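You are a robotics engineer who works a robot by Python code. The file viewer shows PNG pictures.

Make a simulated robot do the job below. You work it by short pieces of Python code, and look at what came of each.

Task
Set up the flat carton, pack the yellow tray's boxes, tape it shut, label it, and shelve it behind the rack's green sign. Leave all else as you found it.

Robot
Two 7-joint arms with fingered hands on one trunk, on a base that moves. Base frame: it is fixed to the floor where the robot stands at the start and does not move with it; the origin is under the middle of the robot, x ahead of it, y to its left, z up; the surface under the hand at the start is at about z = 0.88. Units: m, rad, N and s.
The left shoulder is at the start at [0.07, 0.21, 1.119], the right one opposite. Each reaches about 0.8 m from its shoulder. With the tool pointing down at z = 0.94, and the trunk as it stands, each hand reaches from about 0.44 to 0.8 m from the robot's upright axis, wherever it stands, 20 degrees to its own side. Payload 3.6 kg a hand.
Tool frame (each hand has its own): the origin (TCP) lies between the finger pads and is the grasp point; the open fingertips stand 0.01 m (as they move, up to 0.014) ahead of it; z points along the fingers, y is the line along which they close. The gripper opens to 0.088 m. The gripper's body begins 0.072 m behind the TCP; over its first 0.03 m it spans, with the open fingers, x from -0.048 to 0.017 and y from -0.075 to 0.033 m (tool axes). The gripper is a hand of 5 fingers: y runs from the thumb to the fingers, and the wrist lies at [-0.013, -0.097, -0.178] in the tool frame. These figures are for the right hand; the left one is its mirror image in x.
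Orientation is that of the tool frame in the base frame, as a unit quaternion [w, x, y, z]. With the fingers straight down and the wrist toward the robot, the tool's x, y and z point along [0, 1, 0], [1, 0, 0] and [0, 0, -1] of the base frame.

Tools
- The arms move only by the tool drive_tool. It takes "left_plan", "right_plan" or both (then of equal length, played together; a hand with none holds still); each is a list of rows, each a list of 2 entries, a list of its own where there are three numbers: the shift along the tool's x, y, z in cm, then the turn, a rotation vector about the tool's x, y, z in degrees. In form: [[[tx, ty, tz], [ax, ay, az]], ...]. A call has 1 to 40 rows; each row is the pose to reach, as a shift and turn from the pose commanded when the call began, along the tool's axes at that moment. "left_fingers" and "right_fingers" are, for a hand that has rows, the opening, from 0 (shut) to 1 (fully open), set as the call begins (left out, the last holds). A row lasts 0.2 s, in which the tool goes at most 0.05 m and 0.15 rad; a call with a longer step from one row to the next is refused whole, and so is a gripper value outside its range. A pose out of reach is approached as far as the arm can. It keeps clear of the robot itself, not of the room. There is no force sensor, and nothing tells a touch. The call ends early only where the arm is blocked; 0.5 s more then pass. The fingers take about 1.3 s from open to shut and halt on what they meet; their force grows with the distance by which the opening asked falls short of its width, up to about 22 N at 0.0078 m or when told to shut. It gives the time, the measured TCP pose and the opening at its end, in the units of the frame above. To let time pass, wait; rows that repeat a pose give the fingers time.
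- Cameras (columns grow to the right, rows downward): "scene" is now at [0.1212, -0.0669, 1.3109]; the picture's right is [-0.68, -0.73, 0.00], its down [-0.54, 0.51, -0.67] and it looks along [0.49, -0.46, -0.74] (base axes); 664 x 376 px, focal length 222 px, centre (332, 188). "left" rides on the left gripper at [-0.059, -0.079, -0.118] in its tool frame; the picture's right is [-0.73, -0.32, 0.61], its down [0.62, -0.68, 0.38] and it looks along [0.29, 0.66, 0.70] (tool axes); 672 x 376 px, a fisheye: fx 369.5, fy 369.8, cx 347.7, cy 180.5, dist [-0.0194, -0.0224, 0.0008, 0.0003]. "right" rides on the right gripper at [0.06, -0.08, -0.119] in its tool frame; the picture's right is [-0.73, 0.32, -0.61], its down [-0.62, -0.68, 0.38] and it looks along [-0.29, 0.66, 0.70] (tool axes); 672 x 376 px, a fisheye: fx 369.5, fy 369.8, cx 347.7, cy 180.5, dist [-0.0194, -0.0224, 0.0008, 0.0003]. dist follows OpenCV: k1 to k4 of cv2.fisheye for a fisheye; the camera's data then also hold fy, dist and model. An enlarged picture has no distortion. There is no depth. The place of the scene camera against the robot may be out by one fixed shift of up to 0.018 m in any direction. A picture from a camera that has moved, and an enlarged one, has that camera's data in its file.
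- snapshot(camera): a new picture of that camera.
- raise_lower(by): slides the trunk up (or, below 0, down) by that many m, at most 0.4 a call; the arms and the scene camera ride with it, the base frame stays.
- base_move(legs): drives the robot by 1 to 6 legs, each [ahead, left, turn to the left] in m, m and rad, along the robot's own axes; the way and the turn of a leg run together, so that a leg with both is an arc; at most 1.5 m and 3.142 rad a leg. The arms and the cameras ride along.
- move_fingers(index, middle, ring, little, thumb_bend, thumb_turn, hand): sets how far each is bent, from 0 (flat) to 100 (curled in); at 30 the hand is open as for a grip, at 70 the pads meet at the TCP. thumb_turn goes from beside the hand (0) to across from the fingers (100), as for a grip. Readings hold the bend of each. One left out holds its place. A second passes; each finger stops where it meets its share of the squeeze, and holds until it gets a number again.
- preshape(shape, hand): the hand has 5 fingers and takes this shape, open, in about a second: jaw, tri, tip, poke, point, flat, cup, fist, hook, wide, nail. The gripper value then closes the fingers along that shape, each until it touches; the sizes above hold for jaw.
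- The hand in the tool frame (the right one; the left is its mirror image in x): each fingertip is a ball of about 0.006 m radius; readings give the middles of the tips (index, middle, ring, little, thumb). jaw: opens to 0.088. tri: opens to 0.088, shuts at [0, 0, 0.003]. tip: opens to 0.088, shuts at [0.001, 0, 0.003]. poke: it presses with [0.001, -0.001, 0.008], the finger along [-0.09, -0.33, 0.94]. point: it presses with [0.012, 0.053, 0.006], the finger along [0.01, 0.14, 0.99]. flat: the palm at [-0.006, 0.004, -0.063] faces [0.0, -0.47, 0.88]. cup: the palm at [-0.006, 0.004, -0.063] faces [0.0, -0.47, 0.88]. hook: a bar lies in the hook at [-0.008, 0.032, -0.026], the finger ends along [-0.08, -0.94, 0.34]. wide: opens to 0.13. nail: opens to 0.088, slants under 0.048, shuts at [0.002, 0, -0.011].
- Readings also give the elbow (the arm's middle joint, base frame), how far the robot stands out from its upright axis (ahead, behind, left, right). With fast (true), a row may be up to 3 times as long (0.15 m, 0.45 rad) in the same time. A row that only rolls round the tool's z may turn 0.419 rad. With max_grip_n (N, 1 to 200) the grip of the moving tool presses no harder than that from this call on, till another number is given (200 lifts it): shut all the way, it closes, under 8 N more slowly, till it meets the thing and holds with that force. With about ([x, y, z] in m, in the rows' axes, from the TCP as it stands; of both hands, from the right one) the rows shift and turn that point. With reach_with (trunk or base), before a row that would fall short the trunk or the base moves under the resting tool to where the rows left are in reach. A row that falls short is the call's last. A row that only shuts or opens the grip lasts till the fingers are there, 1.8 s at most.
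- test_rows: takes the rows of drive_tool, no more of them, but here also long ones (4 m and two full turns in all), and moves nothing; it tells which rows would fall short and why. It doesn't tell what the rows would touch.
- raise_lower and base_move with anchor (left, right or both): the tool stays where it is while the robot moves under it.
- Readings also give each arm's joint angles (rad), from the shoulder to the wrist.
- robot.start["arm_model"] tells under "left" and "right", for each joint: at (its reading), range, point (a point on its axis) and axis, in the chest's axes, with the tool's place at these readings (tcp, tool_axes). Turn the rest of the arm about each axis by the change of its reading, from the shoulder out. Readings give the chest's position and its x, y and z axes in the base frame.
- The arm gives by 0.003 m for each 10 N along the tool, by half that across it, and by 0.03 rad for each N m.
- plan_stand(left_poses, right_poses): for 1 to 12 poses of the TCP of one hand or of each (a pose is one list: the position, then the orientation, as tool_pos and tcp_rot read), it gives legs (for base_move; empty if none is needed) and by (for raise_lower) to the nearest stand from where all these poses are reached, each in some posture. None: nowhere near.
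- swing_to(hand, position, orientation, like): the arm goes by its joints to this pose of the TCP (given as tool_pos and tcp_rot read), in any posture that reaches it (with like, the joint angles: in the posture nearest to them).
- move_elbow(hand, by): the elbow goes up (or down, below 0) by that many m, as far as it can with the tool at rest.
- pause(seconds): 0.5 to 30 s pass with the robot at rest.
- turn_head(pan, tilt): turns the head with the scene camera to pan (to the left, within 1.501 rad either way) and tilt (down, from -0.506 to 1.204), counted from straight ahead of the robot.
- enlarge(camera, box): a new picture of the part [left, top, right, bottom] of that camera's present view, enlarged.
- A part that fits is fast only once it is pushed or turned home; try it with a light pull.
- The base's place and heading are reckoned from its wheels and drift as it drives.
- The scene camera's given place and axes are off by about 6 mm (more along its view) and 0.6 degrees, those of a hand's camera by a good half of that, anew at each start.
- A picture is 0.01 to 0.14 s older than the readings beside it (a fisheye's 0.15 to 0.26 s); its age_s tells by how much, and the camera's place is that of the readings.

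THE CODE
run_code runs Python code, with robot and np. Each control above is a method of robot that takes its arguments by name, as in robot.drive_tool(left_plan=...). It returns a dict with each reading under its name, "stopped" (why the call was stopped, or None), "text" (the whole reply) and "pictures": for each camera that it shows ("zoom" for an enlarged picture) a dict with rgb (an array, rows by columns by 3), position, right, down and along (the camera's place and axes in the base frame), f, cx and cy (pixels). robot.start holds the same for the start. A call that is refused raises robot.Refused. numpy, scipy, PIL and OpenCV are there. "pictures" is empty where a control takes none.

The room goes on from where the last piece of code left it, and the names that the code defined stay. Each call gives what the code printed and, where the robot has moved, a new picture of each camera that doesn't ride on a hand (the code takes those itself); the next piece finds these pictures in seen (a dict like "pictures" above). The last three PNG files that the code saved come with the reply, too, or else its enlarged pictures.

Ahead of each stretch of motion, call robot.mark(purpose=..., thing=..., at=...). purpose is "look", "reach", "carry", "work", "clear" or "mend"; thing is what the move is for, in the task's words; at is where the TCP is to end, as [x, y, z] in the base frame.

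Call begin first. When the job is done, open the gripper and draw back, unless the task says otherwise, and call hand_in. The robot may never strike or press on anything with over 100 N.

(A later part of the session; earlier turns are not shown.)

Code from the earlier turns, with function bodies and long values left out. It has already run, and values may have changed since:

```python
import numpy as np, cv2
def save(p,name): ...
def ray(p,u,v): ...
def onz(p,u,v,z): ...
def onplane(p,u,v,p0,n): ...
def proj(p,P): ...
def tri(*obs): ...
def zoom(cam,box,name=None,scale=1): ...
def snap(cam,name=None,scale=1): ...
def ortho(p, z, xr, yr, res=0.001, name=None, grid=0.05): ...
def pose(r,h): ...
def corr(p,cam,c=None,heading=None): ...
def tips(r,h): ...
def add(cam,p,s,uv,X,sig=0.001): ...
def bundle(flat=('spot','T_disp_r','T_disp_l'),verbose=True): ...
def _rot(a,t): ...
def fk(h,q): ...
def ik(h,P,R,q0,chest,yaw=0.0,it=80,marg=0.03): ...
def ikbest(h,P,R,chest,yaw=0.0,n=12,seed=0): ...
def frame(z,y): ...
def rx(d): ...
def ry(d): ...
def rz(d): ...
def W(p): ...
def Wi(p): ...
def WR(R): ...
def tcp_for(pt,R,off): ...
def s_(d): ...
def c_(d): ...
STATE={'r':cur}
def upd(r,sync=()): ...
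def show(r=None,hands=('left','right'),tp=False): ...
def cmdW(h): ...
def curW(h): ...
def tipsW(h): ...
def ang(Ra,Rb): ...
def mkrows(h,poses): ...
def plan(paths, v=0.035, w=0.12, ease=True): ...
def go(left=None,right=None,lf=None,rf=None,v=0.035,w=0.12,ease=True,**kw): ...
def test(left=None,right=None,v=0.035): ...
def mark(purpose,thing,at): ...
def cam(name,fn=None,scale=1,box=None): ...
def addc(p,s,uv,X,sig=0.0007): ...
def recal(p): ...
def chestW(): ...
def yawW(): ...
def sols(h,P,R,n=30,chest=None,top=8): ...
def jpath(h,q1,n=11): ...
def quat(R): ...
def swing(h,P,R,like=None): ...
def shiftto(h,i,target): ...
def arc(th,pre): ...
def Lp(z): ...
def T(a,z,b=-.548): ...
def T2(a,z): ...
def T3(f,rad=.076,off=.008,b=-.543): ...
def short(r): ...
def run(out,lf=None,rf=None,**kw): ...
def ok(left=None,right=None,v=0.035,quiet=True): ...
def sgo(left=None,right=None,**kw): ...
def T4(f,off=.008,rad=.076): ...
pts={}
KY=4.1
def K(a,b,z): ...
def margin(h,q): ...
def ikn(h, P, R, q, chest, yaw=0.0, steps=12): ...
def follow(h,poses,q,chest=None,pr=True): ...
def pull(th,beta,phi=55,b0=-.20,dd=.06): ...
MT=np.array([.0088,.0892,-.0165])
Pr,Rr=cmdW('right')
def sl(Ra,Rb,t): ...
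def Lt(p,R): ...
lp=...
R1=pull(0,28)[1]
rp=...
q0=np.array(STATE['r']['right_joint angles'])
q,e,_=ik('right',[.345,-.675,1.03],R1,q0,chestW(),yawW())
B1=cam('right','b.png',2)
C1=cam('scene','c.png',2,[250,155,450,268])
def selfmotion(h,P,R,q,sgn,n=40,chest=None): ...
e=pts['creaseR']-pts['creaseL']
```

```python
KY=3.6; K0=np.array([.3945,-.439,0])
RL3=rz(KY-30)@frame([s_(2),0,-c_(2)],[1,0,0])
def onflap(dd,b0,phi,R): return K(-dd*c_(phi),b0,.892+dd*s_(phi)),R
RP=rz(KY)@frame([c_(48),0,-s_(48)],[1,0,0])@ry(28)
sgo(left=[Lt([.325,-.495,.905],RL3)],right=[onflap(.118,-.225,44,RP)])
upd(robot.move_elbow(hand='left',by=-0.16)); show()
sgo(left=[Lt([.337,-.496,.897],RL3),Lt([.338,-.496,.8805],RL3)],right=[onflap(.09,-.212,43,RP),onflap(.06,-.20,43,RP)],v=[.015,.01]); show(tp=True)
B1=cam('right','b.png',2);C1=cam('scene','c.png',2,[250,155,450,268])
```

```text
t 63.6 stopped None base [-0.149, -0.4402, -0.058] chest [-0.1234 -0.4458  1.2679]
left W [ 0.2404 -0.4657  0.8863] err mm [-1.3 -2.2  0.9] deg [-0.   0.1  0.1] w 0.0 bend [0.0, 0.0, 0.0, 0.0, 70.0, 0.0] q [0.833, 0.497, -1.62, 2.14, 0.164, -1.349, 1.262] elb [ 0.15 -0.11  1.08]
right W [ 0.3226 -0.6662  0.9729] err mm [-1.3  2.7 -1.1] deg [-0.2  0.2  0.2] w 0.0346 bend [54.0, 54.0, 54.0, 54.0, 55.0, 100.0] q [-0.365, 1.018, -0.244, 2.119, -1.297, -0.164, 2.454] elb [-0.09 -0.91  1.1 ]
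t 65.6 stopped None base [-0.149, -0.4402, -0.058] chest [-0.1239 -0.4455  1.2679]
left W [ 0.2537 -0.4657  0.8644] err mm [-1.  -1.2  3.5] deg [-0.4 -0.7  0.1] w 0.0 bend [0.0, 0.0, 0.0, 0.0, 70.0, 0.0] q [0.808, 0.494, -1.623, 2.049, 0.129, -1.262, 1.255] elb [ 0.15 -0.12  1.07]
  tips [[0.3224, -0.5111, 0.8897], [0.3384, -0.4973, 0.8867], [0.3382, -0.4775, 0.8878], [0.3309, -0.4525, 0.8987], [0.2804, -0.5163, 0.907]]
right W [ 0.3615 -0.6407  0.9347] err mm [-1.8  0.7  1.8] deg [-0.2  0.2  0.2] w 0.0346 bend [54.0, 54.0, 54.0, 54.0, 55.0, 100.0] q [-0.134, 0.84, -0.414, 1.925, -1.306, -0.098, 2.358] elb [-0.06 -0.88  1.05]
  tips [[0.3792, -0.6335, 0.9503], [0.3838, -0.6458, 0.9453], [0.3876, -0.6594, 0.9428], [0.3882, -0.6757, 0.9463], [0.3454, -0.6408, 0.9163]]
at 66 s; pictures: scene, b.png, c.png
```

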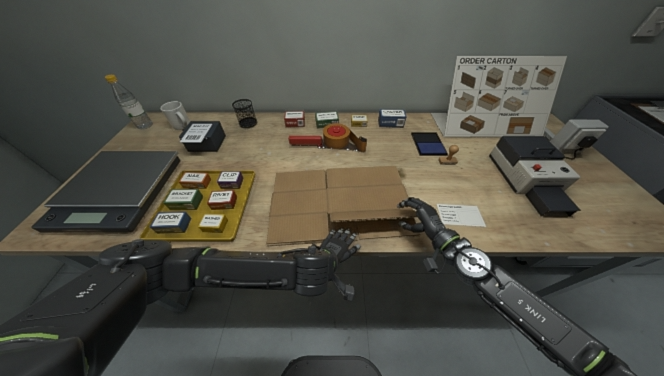

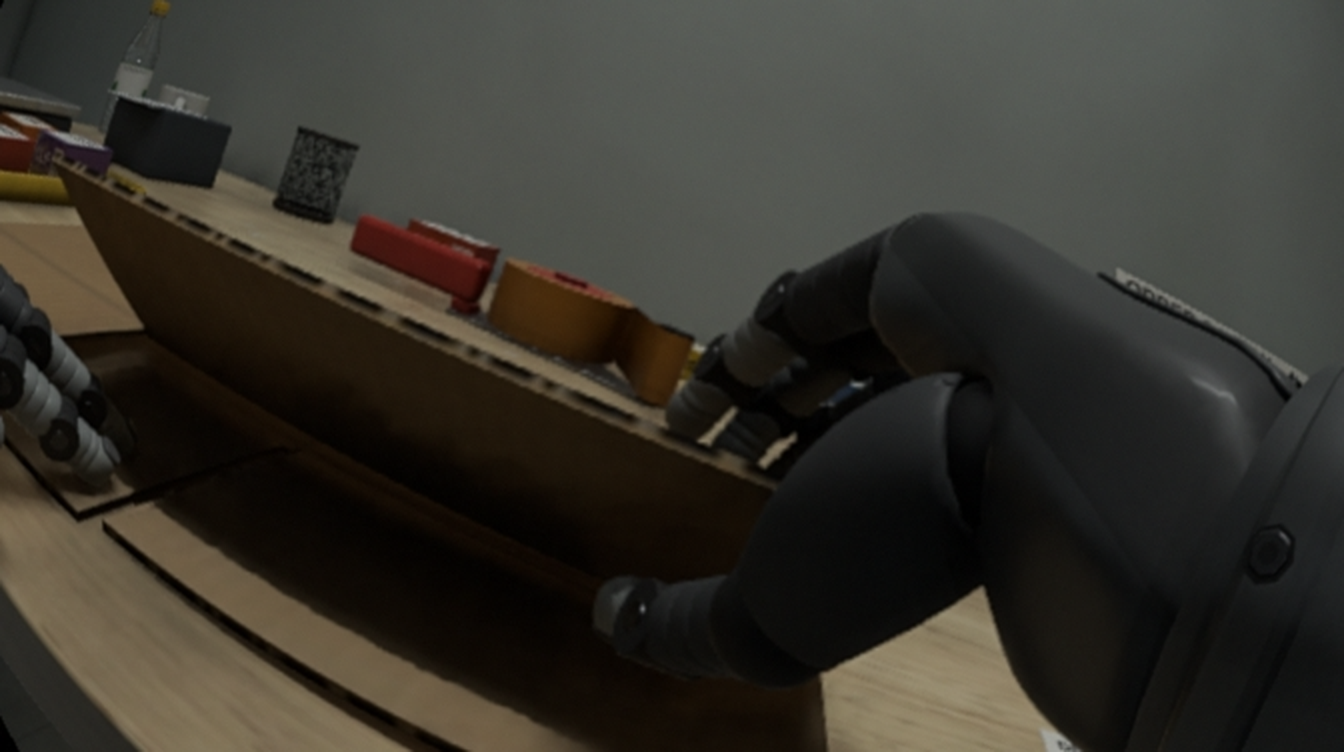

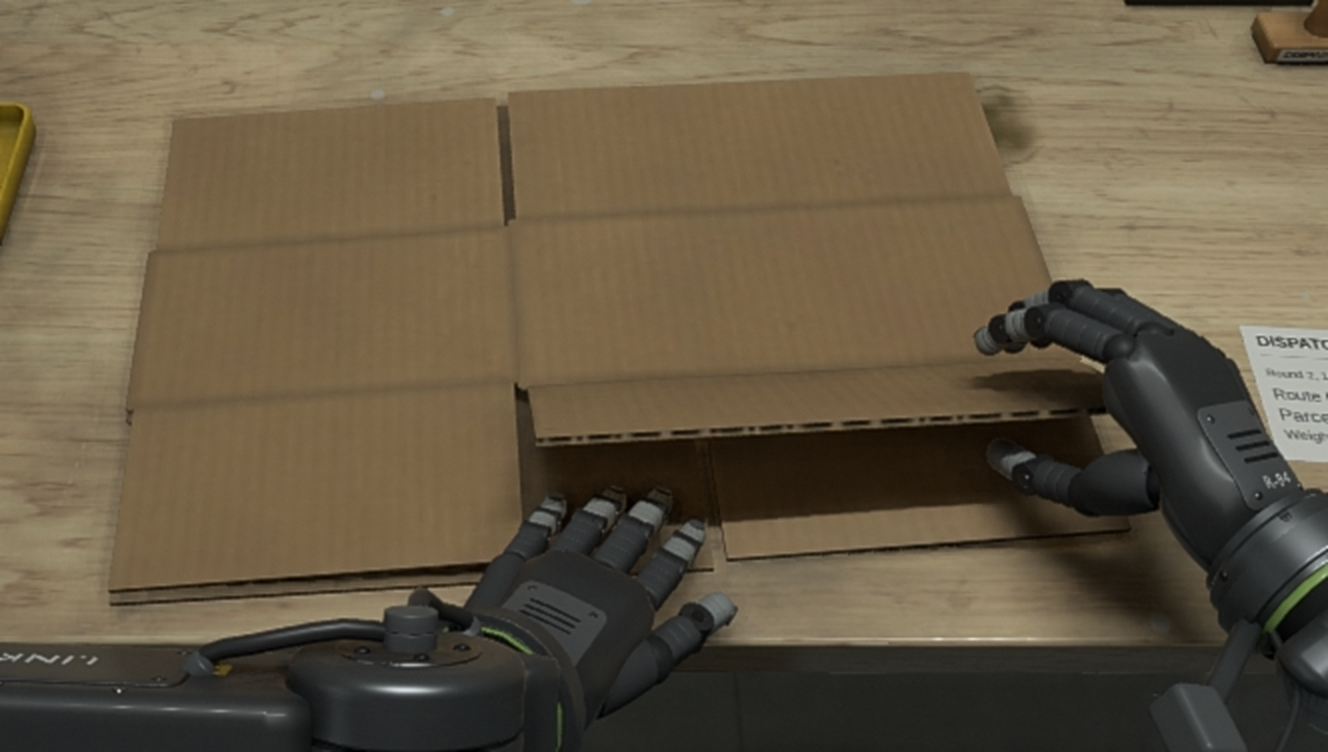

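```python
mark('work','flat carton',K(-.03,0,1.12))
Pl,Rl=cmdW('left');Pr,Rr=cmdW('right')
go(left=[(Pl+[0,0,-.003],Rl)],right=[(Pr,Rr)],rf=0.0); show()
def pull(th,phi=62,beta=28,b0=-.20,dd=.06):
    R=rz(KY)@frame([c_(phi+2),0,-s_(phi+2)],[1,0,0])@ry(beta)
    return K(-dd*c_(phi),b0+.18*(c_(2.3)-c_(th)),.892+dd*s_(phi)+.18*(s_(th)-s_(2.3))),R
sgo(right=[pull(4,52),pull(14,60),pull(35,62)],v=.02); show(tp=True)
B1=cam('right','b.png',1);C1=cam('scene','c.png',2,[240,130,460,268])
```

```text
t 67.4 stopped None base [-0.149, -0.4402, -0.058] chest [-0.1235 -0.4475  1.2685]
left W [ 0.2536 -0.4652  0.8636] err mm [-1.2 -0.7  5.7] deg [-0.8 -1.4  0.1] w 0.0 bend [0.0, 0.0, 0.0, 0.0, 70.0, 0.0] q [0.801, 0.496, -1.625, 2.046, 0.106, -1.25, 1.26] elb [ 0.15 -0.11  1.07]
right W [ 0.3616 -0.6409  0.9344] err mm [-1.7  0.4  1.5] deg [-0.2  0.2  0.2] w 0.0 bend [70.0, 70.0, 70.0, 71.0, 70.0, 100.0] q [-0.136, 0.834, -0.407, 1.922, -1.312, -0.089, 2.36] elb [-0.06 -0.88  1.06]
t 69.6 stopped None base [-0.149, -0.4402, -0.058] chest [-0.1229 -0.4456  1.2684]
left W [ 0.2549 -0.4638  0.8643] err mm [0.2 0.7 6.4] deg [-0.8 -1.7  0.4] w 0.0 bend [0.0, 0.0, 0.0, 0.0, 70.0, 0.0] q [0.799, 0.497, -1.625, 2.049, 0.096, -1.253, 1.267] elb [ 0.15 -0.11  1.07]
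  tips [[0.3219, -0.5072, 0.8903], [0.3381, -0.4947, 0.8877], [0.3394, -0.474, 0.8901], [0.3314, -0.4499, 0.8998], [0.2811, -0.5139, 0.9078]]
right W [ 0.3789 -0.6083  1.0417] err mm [ 2.  -0.3  0.7] deg [0.2 0.3 0.2] w 0.0 bend [71.0, 71.0, 71.0, 71.0, 70.0, 100.0] q [0.853, 1.227, -1.25, 2.215, 0.108, -0.531, 1.667] elb [ 0.05 -0.94  1.19]
  tips [[0.3794, -0.6001, 1.0445], [0.3846, -0.6133, 1.0373], [0.3881, -0.6278, 1.0332], [0.3861, -0.6438, 1.0352], [0.3725, -0.6064, 1.0355]]
at 70 s; pictures: scene, b.png, c.png
```

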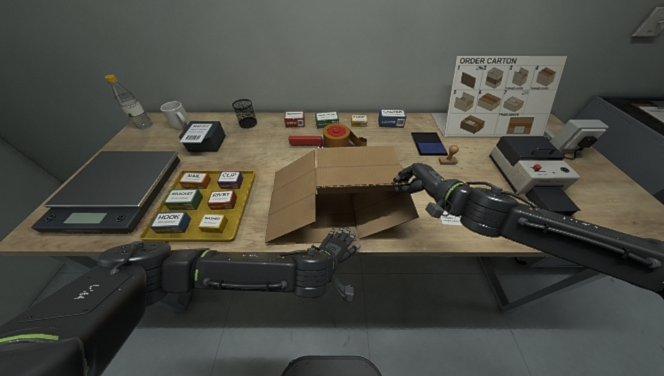

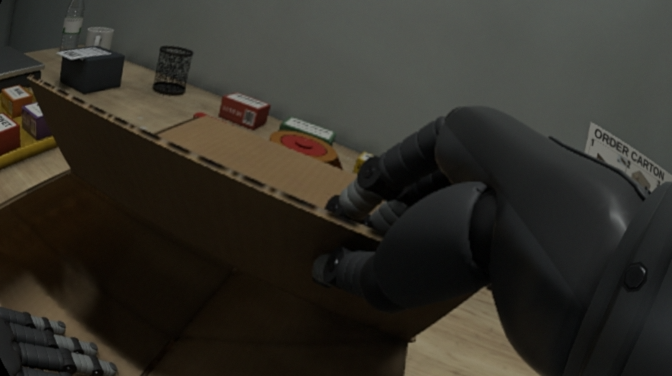

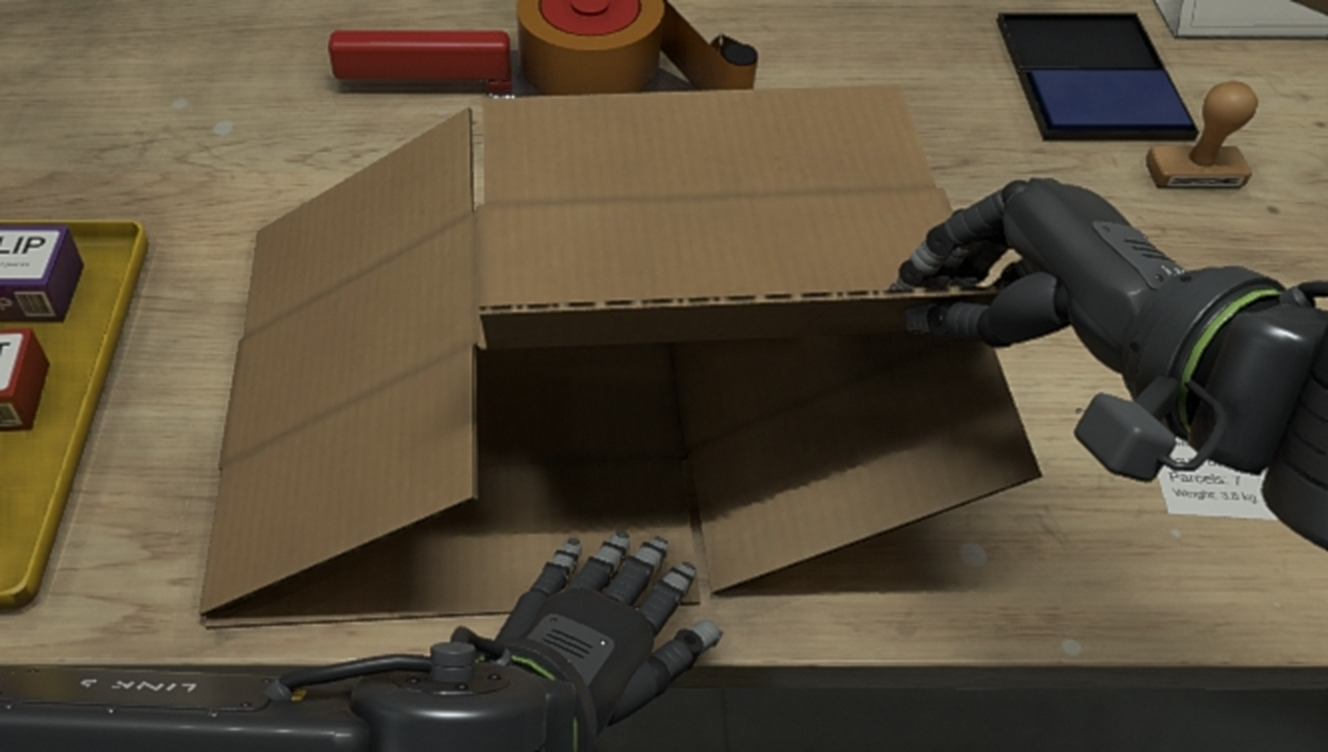

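```python
sgo(right=[pull(t) for t in(50,65,80,95,108,118)],v=.025); show(tp=True)
B1=cam('right','b.png',1);C1=cam('scene','c.png',2,[200,100,440,268])
```

```text
t 72.5 stopped None base [-0.1489, -0.4402, -0.058] chest [-0.1235 -0.4454  1.2672]
left W [ 0.2551 -0.4627  0.8644] err mm [0.3 1.8 6.5] deg [-0.8 -1.7  0.4] w 0.0 bend [0.0, 0.0, 0.0, 0.0, 70.0, 0.0] q [0.801, 0.497, -1.623, 2.051, 0.101, -1.257, 1.265] elb [ 0.15 -0.12  1.07]
  tips [[0.322, -0.5061, 0.8904], [0.3369, -0.4932, 0.8866], [0.3396, -0.4729, 0.8902], [0.3315, -0.4488, 0.8999], [0.2812, -0.5128, 0.9079]]
right W [ 0.3624 -0.3756  1.0993] err mm [0.1 1.  2.6] deg [-0.1 -0.1  0.3] w 0.0 bend [71.0, 71.0, 71.0, 71.0, 70.0, 100.0] q [1.094, 0.468, -1.37, 2.178, 0.115, -1.269, 1.667] elb [ 0.2  -0.77  1.14]
  tips [[0.3644, -0.371, 1.1009], [0.3686, -0.382, 1.0951], [0.372, -0.3964, 1.0915], [0.3697, -0.4111, 1.0931], [0.357, -0.3751, 1.0941]]
at 73 s; pictures: scene, b.png, c.png
```

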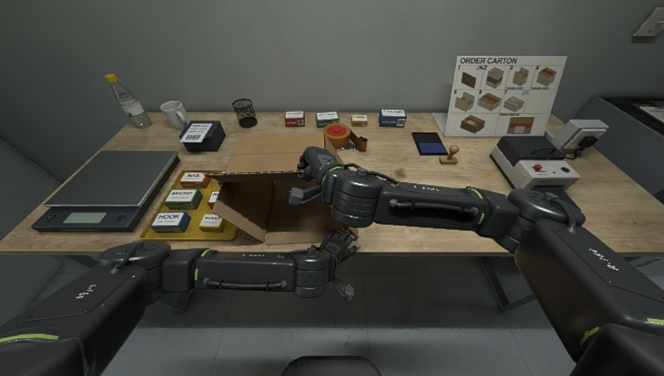

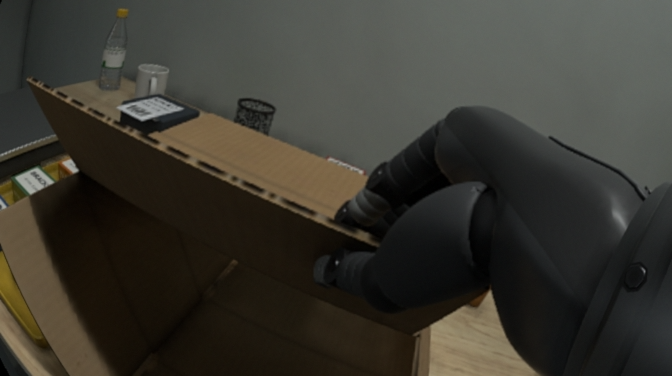

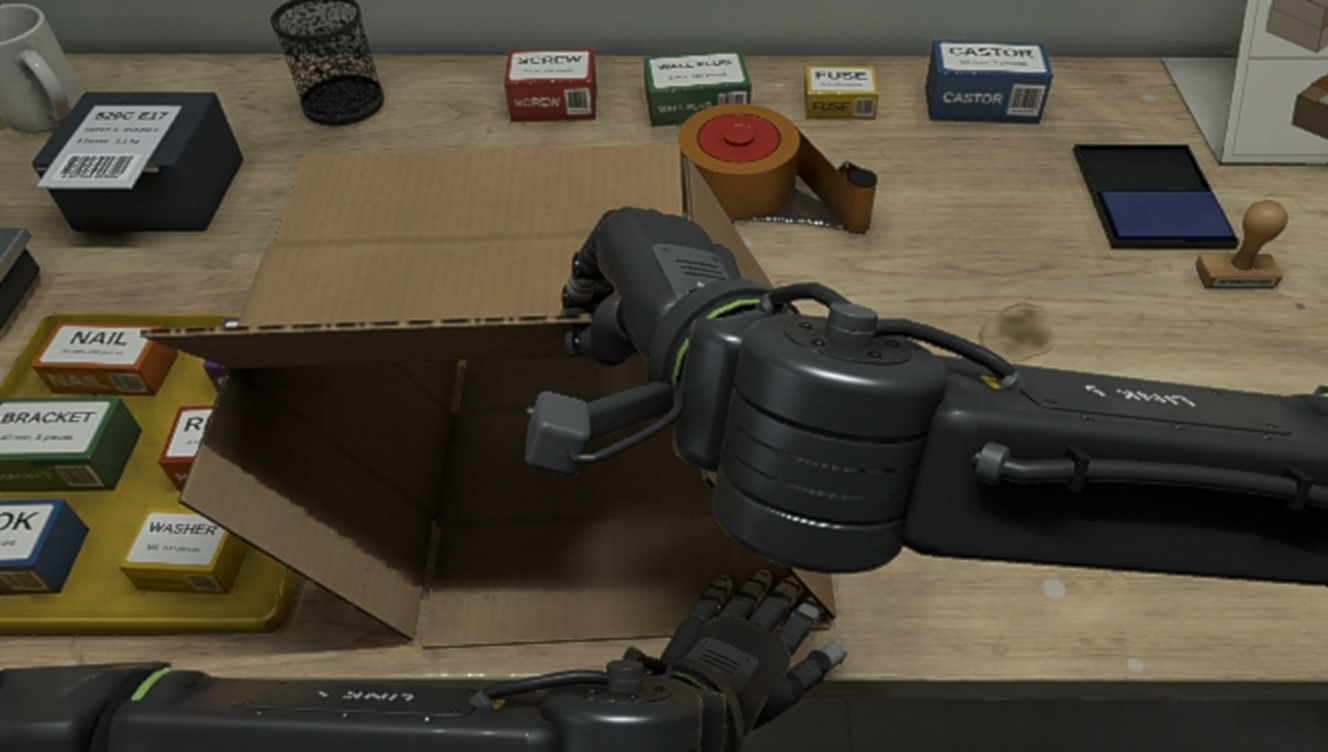

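```python
sgo(right=[pull(t) for t in(130,142)],v=.02); show()
C1=cam('scene','a.png',2,[180,110,420,268])
sgo(right=[pull(t,p) for t,p in((128,61),(112,58),(100,54),(92,50))],v=.025); show(tp=True)
B1=cam('right','b.png',1);C1=cam('scene','c.png',2,[200,100,440,268])
```

```text
t 74.1 stopped None base [-0.1491, -0.4404, -0.058] chest [-0.1275 -0.4479  1.2685]
left W [ 0.2535 -0.465   0.8644] err mm [-1.3 -0.5  6.5] deg [-0.7 -1.9  0.8] w 0.0807 bend [2.0, 1.0, 0.0, 0.0, 70.0, 0.0] q [0.798, 0.499, -1.623, 2.046, 0.096, -1.255, 1.271] elb [ 0.15 -0.11  1.07]
right W [ 0.3554 -0.3255  1.0594] err mm [-3.3 -6.2 10.8] deg [-0.3 -1.2 -0.2] w 0.0 bend [72.0, 70.0, 70.0, 71.0, 69.0, 100.0] q [1.019, 0.29, -1.45, 2.009, -0.052, -1.271, 1.71] elb [ 0.2  -0.71  1.11]
t 76.2 stopped None base [-0.149, -0.4402, -0.058] chest [-0.1241 -0.4453  1.2681]
left W [ 0.2543 -0.4639  0.8637] err mm [-0.4  0.6  5.8] deg [-1.  -1.8  0.5] w 0.0 bend [0.0, 0.0, 0.0, 0.0, 70.0, 0.0] q [0.799, 0.497, -1.623, 2.053, 0.096, -1.26, 1.269] elb [ 0.15 -0.11  1.07]
  tips [[0.3217, -0.5068, 0.8908], [0.3362, -0.495, 0.8853], [0.3388, -0.4739, 0.8897], [0.3307, -0.4498, 0.8993], [0.2805, -0.5139, 0.9074]]
right W [ 0.355  -0.4553  1.1132] err mm [-1.9 -0.1  2.6] deg [0.1 0.2 0.2] w 0.0 bend [71.0, 71.0, 71.0, 71.0, 70.0, 100.0] q [1.005, 0.768, -1.36, 2.36, -0.133, -1.107, 1.7] elb [ 0.15 -0.85  1.14]
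  tips [[0.3574, -0.4527, 1.1144], [0.3627, -0.461, 1.109], [0.3662, -0.4757, 1.1062], [0.3647, -0.4911, 1.1072], [0.3513, -0.4545, 1.1063]]
at 76 s; pictures: scene, a.png, b.png, c.png
```

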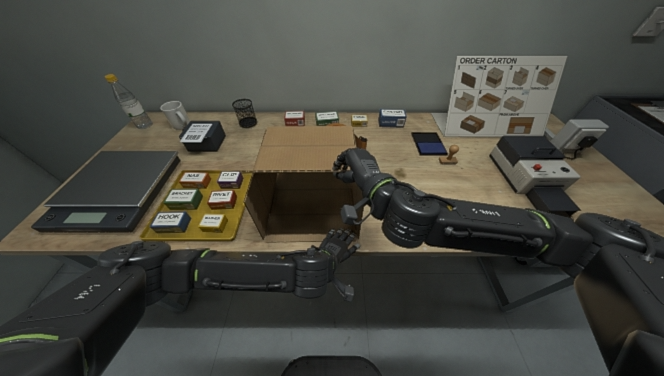

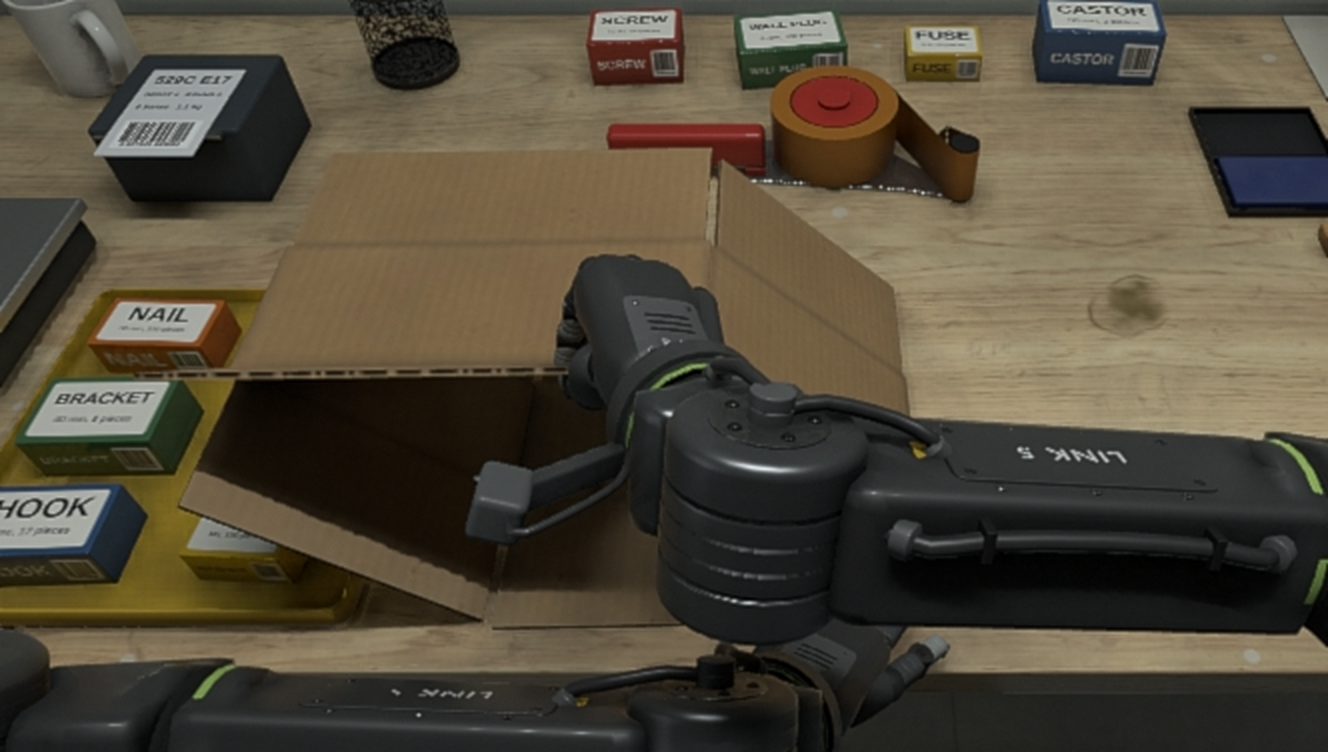

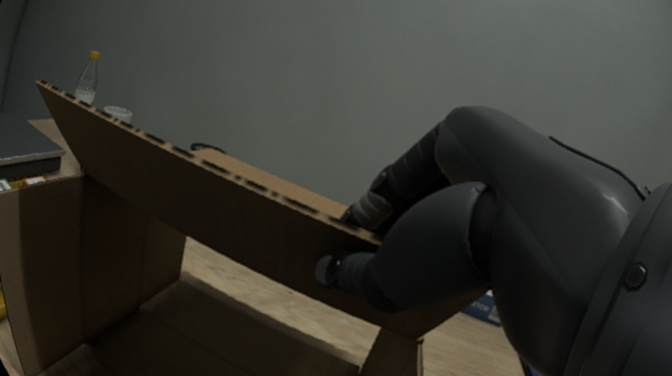

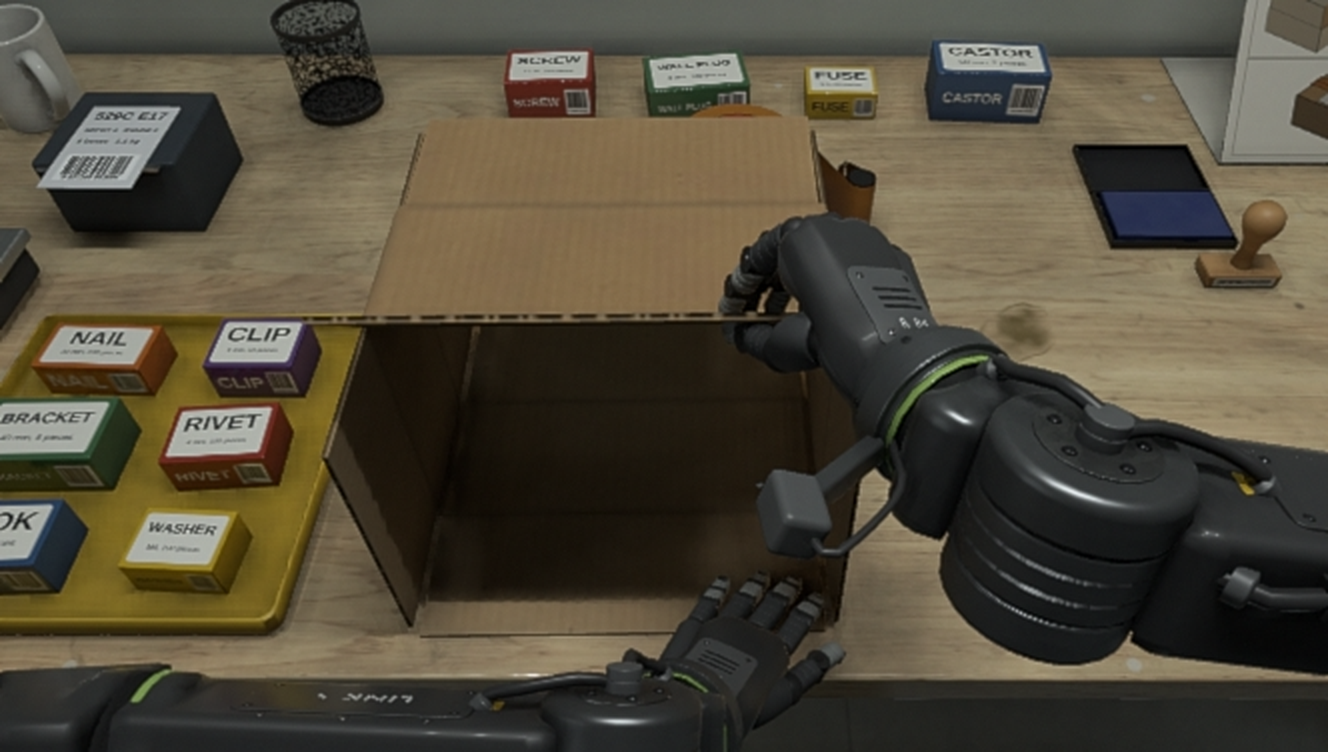

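```python
Pr,Rr=cmdW('right')
go(right=[(Pr,Rr)],rf=0.55); show()
B1=cam('right','b.png',1);C1=cam('scene','c.png',2,[200,100,440,268])
```

```text
t 78.6 stopped None base [-0.149, -0.4402, -0.058] chest [-0.1237 -0.4452  1.268 ]
left W [ 0.2543 -0.4641  0.8634] err mm [-0.4  0.4  5.5] deg [-0.9 -1.7  0.4] w 0.0 bend [0.0, 0.0, 0.0, 0.0, 70.0, 0.0] q [0.799, 0.497, -1.623, 2.053, 0.096, -1.258, 1.267] elb [ 0.15 -0.11  1.07]
right W [ 0.357  -0.4551  1.1113] err mm [0.1 0.2 0.7] deg [ 0.  -0.3  0.2] w 0.0479 bend [48.0, 48.0, 48.0, 48.0, 50.0, 100.0] q [0.997, 0.768, -1.361, 2.356, -0.15, -1.1, 1.702] elb [ 0.15 -0.85  1.14]
at 79 s; pictures: scene, b.png, c.png
```

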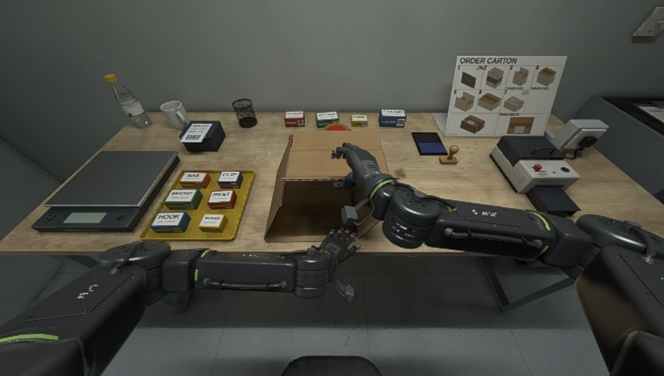

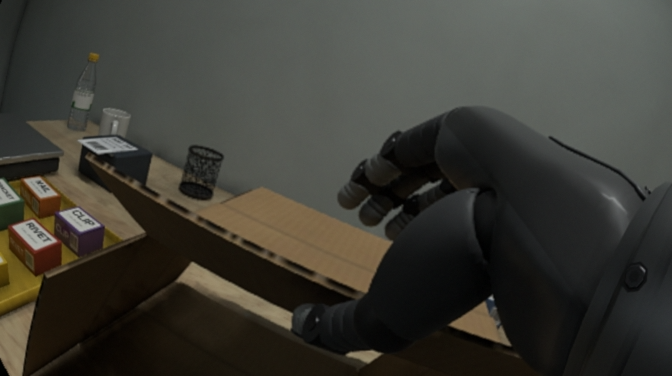

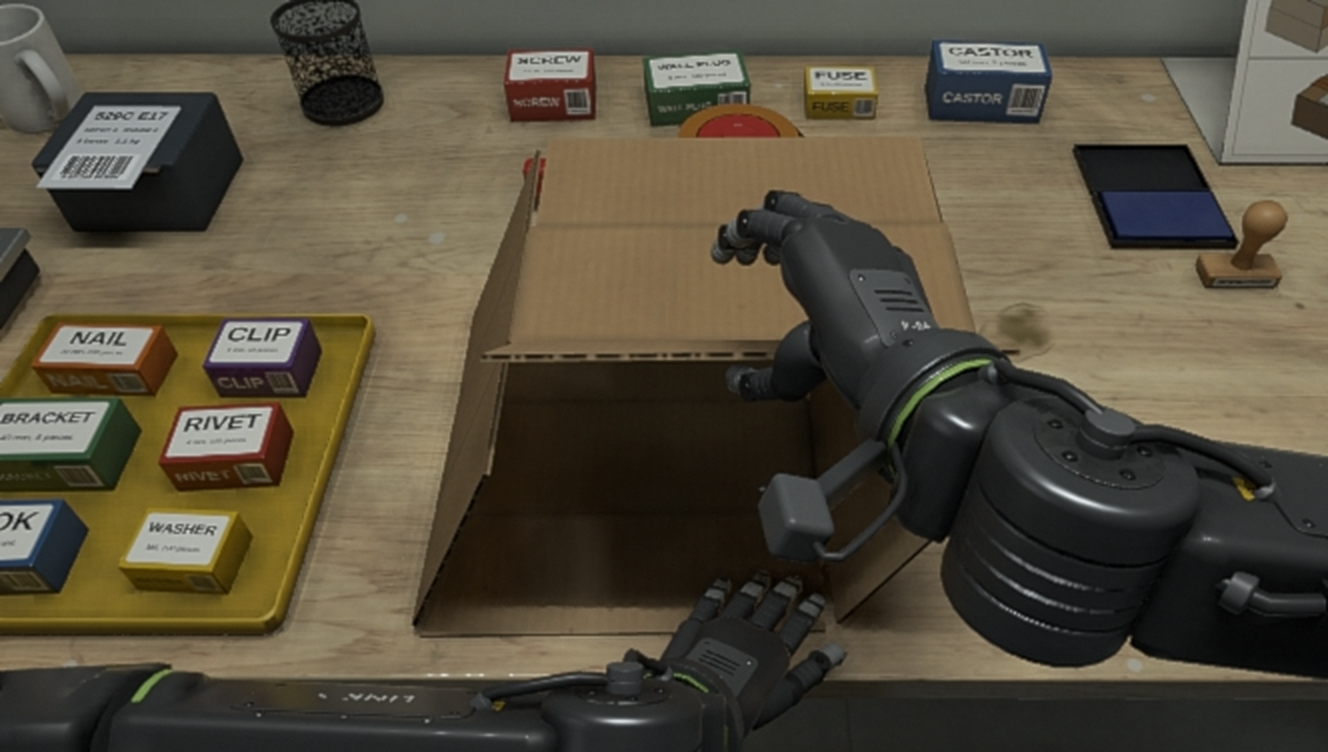

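```python
mark('reach','flat carton',[.34,-.56,.96])
Pl,Rl=cmdW('left');Pr,Rr=cmdW('right')
def wflap(h,th,tilt):
    n=np.array([0,s_(th),c_(th)]); e=np.array([0,-c_(th),s_(th)]); z=c_(tilt)*np.array([1,0,0])-s_(tilt)*e
    return frame(z,n if h=='right' else -n)
for tilt in(0,12,25):
  for dz in(0,-.1):
    ch=chestW()+[0,0,dz]; out=[]
    for h,b,b2 in(('left',-.30,-.30),('right',-.56,-.56)):
        R0=wflap(h,65,tilt); R1_=wflap(h,80,tilt)
        ps=[([.28,b,.965],R0),([.345,b,.965],R0),([.36,b,1.06],ry(20)@R1_),([.39,b2,1.15],ry(50)@R1_),([.42,b2,1.16],ry(90)@R1_),([.42,b2,1.125],ry(90)@R1_)]
        out.append(round(follow(h,ps,STATE['r'][h+'_joint angles'],ch,pr=(tilt==12 and dz==0)),2))
    print(tilt,dz,out)
```

```text
0 0 [np.float64(0.14), np.float64(0.18)]
0 -0.1 [np.float64(-0.27), np.float64(0.04)]
    [ 1.06  1.1  -2.03  2.4  -0.64 -0.9  -0.09] 0.12 elb [0.08 0.03 1.18]
    [ 0.82  1.07 -1.58  2.23 -0.4  -0.69 -0.31] 0.28 elb [0.07 0.02 1.15]
    [ 1.21  1.18 -1.52  2.33  0.59 -0.6  -0.51] 0.19 elb [0.08 0.04 1.22]
    [ 1.87  0.97 -1.76  1.92  1.87 -0.88 -1.  ] 0.53 elb [0.13 0.   1.32]
    [ 2.03  0.48 -2.27  1.13  2.83 -1.38 -1.37] -0.07 elb [ 0.21 -0.11  1.38]
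    [ 1.93  0.48 -2.21  1.09  2.77 -1.38 -1.38] 0.03 elb [ 0.22 -0.11  1.35]
    [ 0.37  1.06 -1.42  2.13 -1.68 -0.77  1.23] 0.39 elb [ 0.01 -0.91  1.11]
    [ 0.23  0.93 -1.05  1.98 -1.8  -0.5   1.39] 0.54 elb [ 0.01 -0.88  1.07]
    [ 1.01  1.14 -1.42  2.32  0.08 -0.51  0.1 ] 0.19 elb [ 0.08 -0.92  1.19]
    [ 1.72  1.01 -1.64  2.05  1.56 -0.71 -0.49] 0.47 elb [ 0.13 -0.9   1.29]
    [ 1.86  0.63 -1.86  1.3   2.44 -1.21 -0.82] 0.2 elb [ 0.2  -0.81  1.34]
    [ 1.8   0.64 -1.87  1.32  2.42 -1.15 -0.86] 0.26 elb [ 0.2  -0.81  1.32]
12 0 [np.float64(-0.07), np.float64(0.19)]
12 -0.1 [np.float64(-0.45), np.float64(0.03)]
25 0 [np.float64(-0.46), np.float64(0.03)]
25 -0.1 [np.float64(-0.76), np.float64(-0.25)]
at 79 s; pictures: none, as the robot has not moved
```

```python
RLp=wflap('left',65,5); RRp=wflap('right',65,5)
lp=[(Pl+[-.005,0,.02],Rl),(Pl+[-.04,.01,.035],Rl),([.225,-.38,.94],sl(Rl,RLp,.5)),([.265,-.30,.97],RLp)]
rp=[(Pr+[-.02,-.003,-.004],Rr),(Pr+[-.06,-.02,-.004],sl(Rr,RRp,.15)),([.27,-.52,1.04],sl(Rr,RRp,.6)),([.265,-.56,.97],RRp)]
print(ok(left=lp,right=rp))
```

```text
21 rows: right hand would fall short: row 3, 4, 5, 6, 7, 8, 9 (row 3: joint 4 at its end (1 is at the shoulder); short by 0.014 m and 0.087 rad; another posture of the arm reaches the last pose; with reach_with the robot looks for a place from which the rows are in reach)
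False
at 79 s; pictures: scene
```

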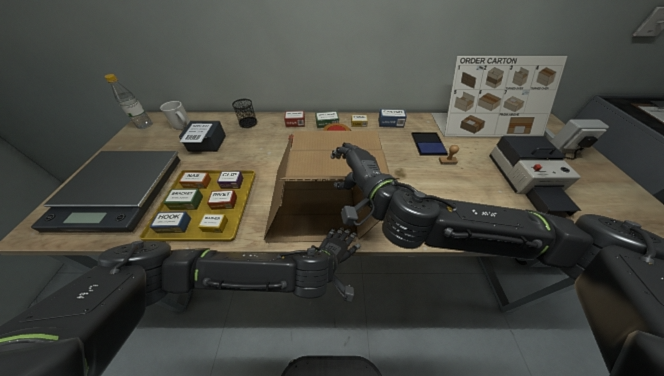

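```python
Ra=frame([c_(28),0,-s_(28)],[0,0,1])@ry(28); Rb=frame([c_(12),0,-s_(12)],[0,.15,1])@ry(24)
rp=[([.335,-.465,1.105],Ra),([.302,-.485,1.085],Rb),([.275,-.535,1.02],sl(Rb,RRp,.55)),([.265,-.56,.97],RRp)]
sgo(left=lp,right=rp)
upd(robot.preshape(shape='jaw',hand='left')); show(tp=True)
A1=cam('left','a.png',1.5);B1=cam('right','b.png',1.5);C1=cam('scene','c.png',2,[220,110,440,268])
```

```text
t 85.7 stopped None base [-0.149, -0.4402, -0.058] chest [-0.1237 -0.4443  1.2678]
left W [ 0.2637 -0.2986  0.9702] err mm [-1.3  1.4  0.2] deg [-0.2  0.1 -0. ] w 0.084 bend [29.0, 28.0, 25.0, 25.0, 23.0, 88.0] q [-0.105, 1.079, -0.84, 2.4, -0.648, -0.552, -0.567] elb [-0.05  0.03  1.1 ]
  tips [[0.2655, -0.343, 0.944], [0.2668, -0.35, 0.9562], [0.2636, -0.3587, 0.9675], [0.2486, -0.3609, 0.9838], [0.2662, -0.2557, 0.9783]]
right W [ 0.266  -0.5611  0.9685] err mm [ 1.  -1.1 -1.5] deg [0.3 0.2 0.1] w 0.0479 bend [48.0, 48.0, 48.0, 48.0, 50.0, 100.0] q [0.597, 1.021, -1.768, 2.108, -1.681, -1.038, 1.14] elb [ 0.05 -0.9   1.11]
  tips [[0.2682, -0.5314, 0.9768], [0.2699, -0.537, 0.9898], [0.2682, -0.5436, 1.0017], [0.2579, -0.5478, 1.0153], [0.2678, -0.589, 0.9556]]
at 86 s; pictures: scene, a.png, b.png, c.png
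```

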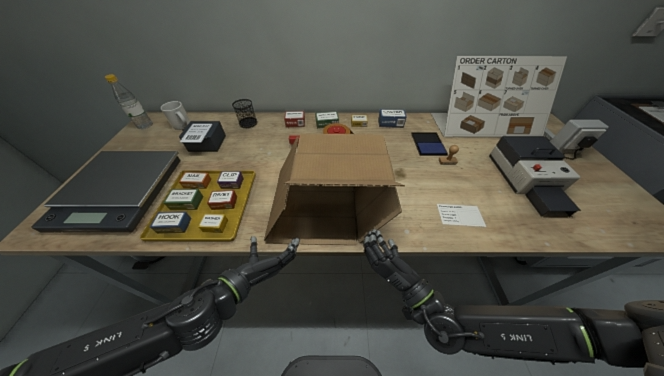

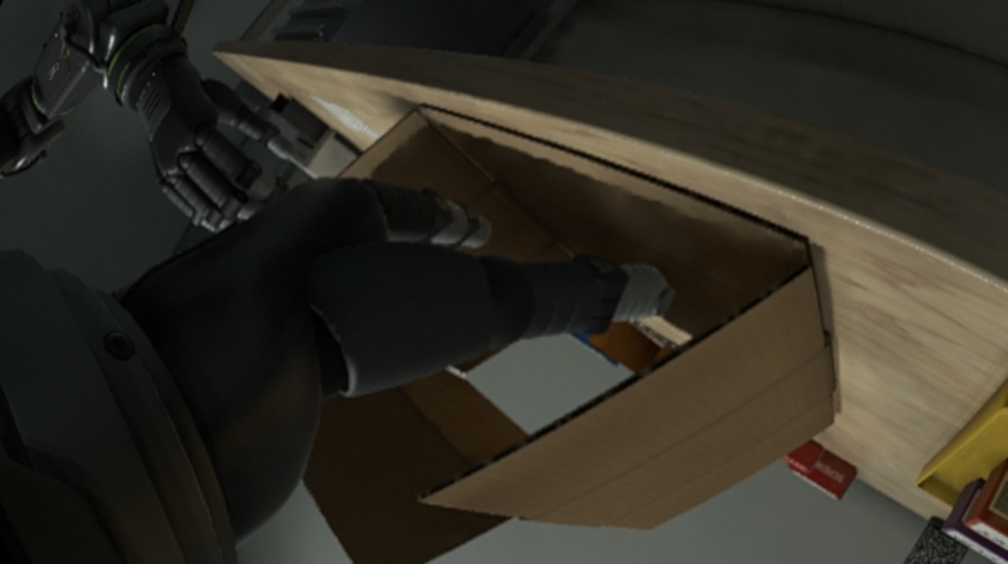

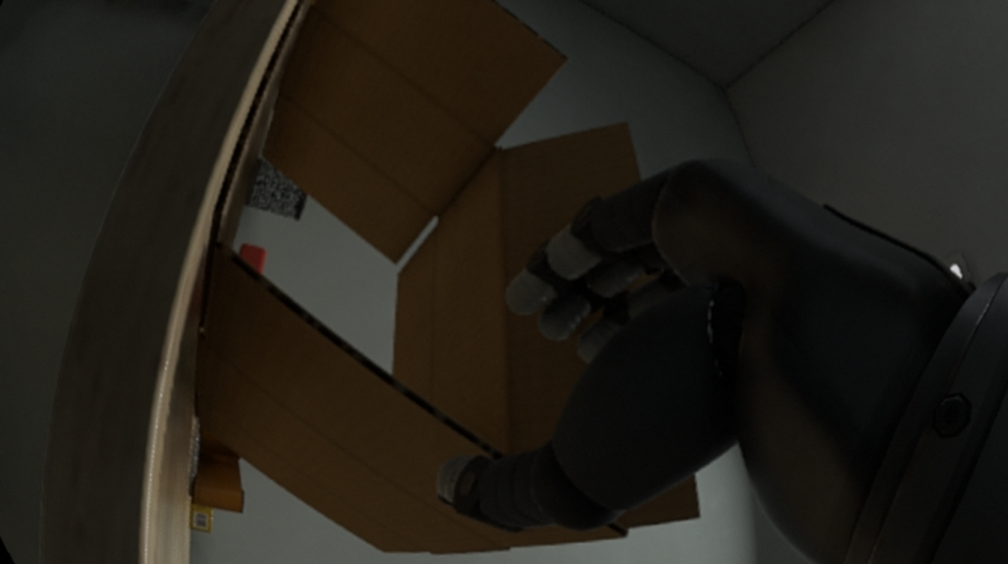

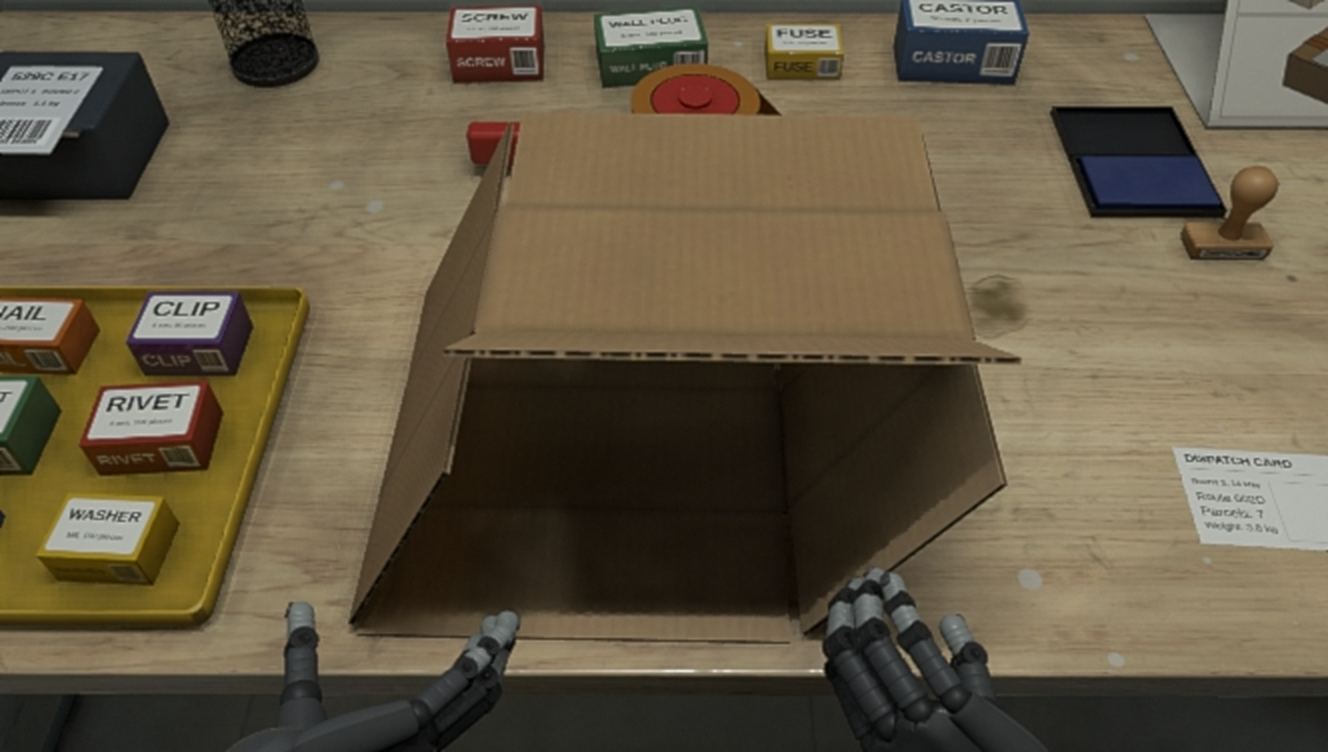

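```python
def T_(*o):
    X,e=tri(*[(p,uv[0]/s,uv[1]/s) for p,s,uv in o]); return X,e
Lt_,e=T_((C1,2,(448,471)),(A1,1.5,(420,498)),(B1,1.5,(566,58)));print('left flap top',Lt_,e)
Lb_,e=T_((C1,2,(351,623)),(A1,1.5,(810,264)));print('left flap bot',Lb_,e)
Rt_,e=T_((C1,2,(1006,485)),(B1,1.5,(625,533)));print('right flap top',Rt_,e)
Rb_,e=T_((C1,2,(805,633)),(B1,1.5,(224,247)));print('right flap bot',Rb_,e)
print('theta',np.degrees(np.arctan2((Lt_-Lb_)[2],-(Lt_-Lb_)[1])),np.degrees(np.arctan2((Rt_-Rb_)[2],-(Rt_-Rb_)[1])))
for uv in[(475,332),(974,340),(520,113),(922,121)]: print(onz(C1,uv[0]/2,uv[1]/2,1.048))
for uv in[(357,633),(790,641)]: print(onz(C1,uv[0]/2,uv[1]/2,.882))
```

```text
left flap top [ 0.305  -0.3362  1.0396] [0.0018, 0.0016, 0.0011]
left flap bot [ 0.3053 -0.2561  0.8874] [0.0011, 0.0011]
right flap top [ 0.2993 -0.6029  1.0379] [0.0009, 0.0009]
right flap bot [ 0.2999 -0.5231  0.8864] [0.0002, 0.0002]
theta 62.24859742629752 62.22532796776044
[ 0.388  -0.3416  1.048 ]
[ 0.3837 -0.602   1.048 ]
[ 0.5811 -0.3461  1.048 ]
[ 0.5743 -0.6037  1.048 ]
[ 0.3009 -0.2602  0.882 ]
[ 0.2969 -0.5144  0.882 ]
at 86 s; pictures: none, as the robot has not moved
```

```python
RLp=rz(-1)@wflap('left',62,0); RRp=rz(-1)@wflap('right',62,0)
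PLp=np.array([.345,-.2965,.9635]); PRp=np.array([.340,-.5635,.962])
sgo(left=[(PLp-[.05,0,0],RLp),(PLp,RLp)],right=[(PRp-[.05,0,0],RRp),(PRp,RRp)],lf=.5,rf=.5,v=.025)
go(left=[(PLp,RLp)],right=[(PRp,RRp)],lf=0,rf=0); show(tp=True)
C1=cam('scene','c.png',2,[220,110,440,268])
def stand(h,phi,th,a,z):
    return np.array([a,-.445+(.131 if h=='left' else -.131),z]),ry(phi)@wflap(h,th,0)
way=[(2,64,.35,.99),(20,70,.365,1.07),(45,76,.39,1.14),(70,80,.41,1.16),(90,80,.42,1.145)]
lp=[stand('left',*w) for w in way];rp=[stand('right',*w) for w in way]
print(ok(left=lp,right=rp))
```

```text
t 90.9 stopped None base [-0.149, -0.4402, -0.058] chest [-0.1223 -0.4448  1.2681]
left W [ 0.3426 -0.297   0.9635] err mm [-2.4 -0.5  0. ] deg [ 0.1 -0.1  0.2] w 0.0 bend [70.0, 71.0, 71.0, 71.0, 69.0, 100.0] q [0.168, 1.007, -0.911, 2.168, -0.508, -0.398, -0.668] elb [-0.01  0.01  1.09]
  tips [[0.3464, -0.297, 0.9565], [0.3446, -0.3045, 0.9701], [0.3427, -0.3104, 0.9817], [0.3326, -0.3165, 0.9941], [0.3442, -0.2905, 0.9666]]
right W [ 0.3392 -0.5631  0.9608] err mm [-0.8  0.4 -1.2] deg [-0.2  0.2 -0.1] w 0.0 bend [70.0, 71.0, 71.0, 71.0, 69.0, 100.0] q [0.646, 0.89, -1.679, 1.873, -1.679, -1.056, 1.265] elb [ 0.07 -0.88  1.1 ]
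  tips [[0.3433, -0.5592, 0.9569], [0.3427, -0.5665, 0.9717], [0.3387, -0.5708, 0.9828], [0.3295, -0.5792, 0.9928], [0.3403, -0.5706, 0.9571]]
True
at 91 s; pictures: scene, c.png
```

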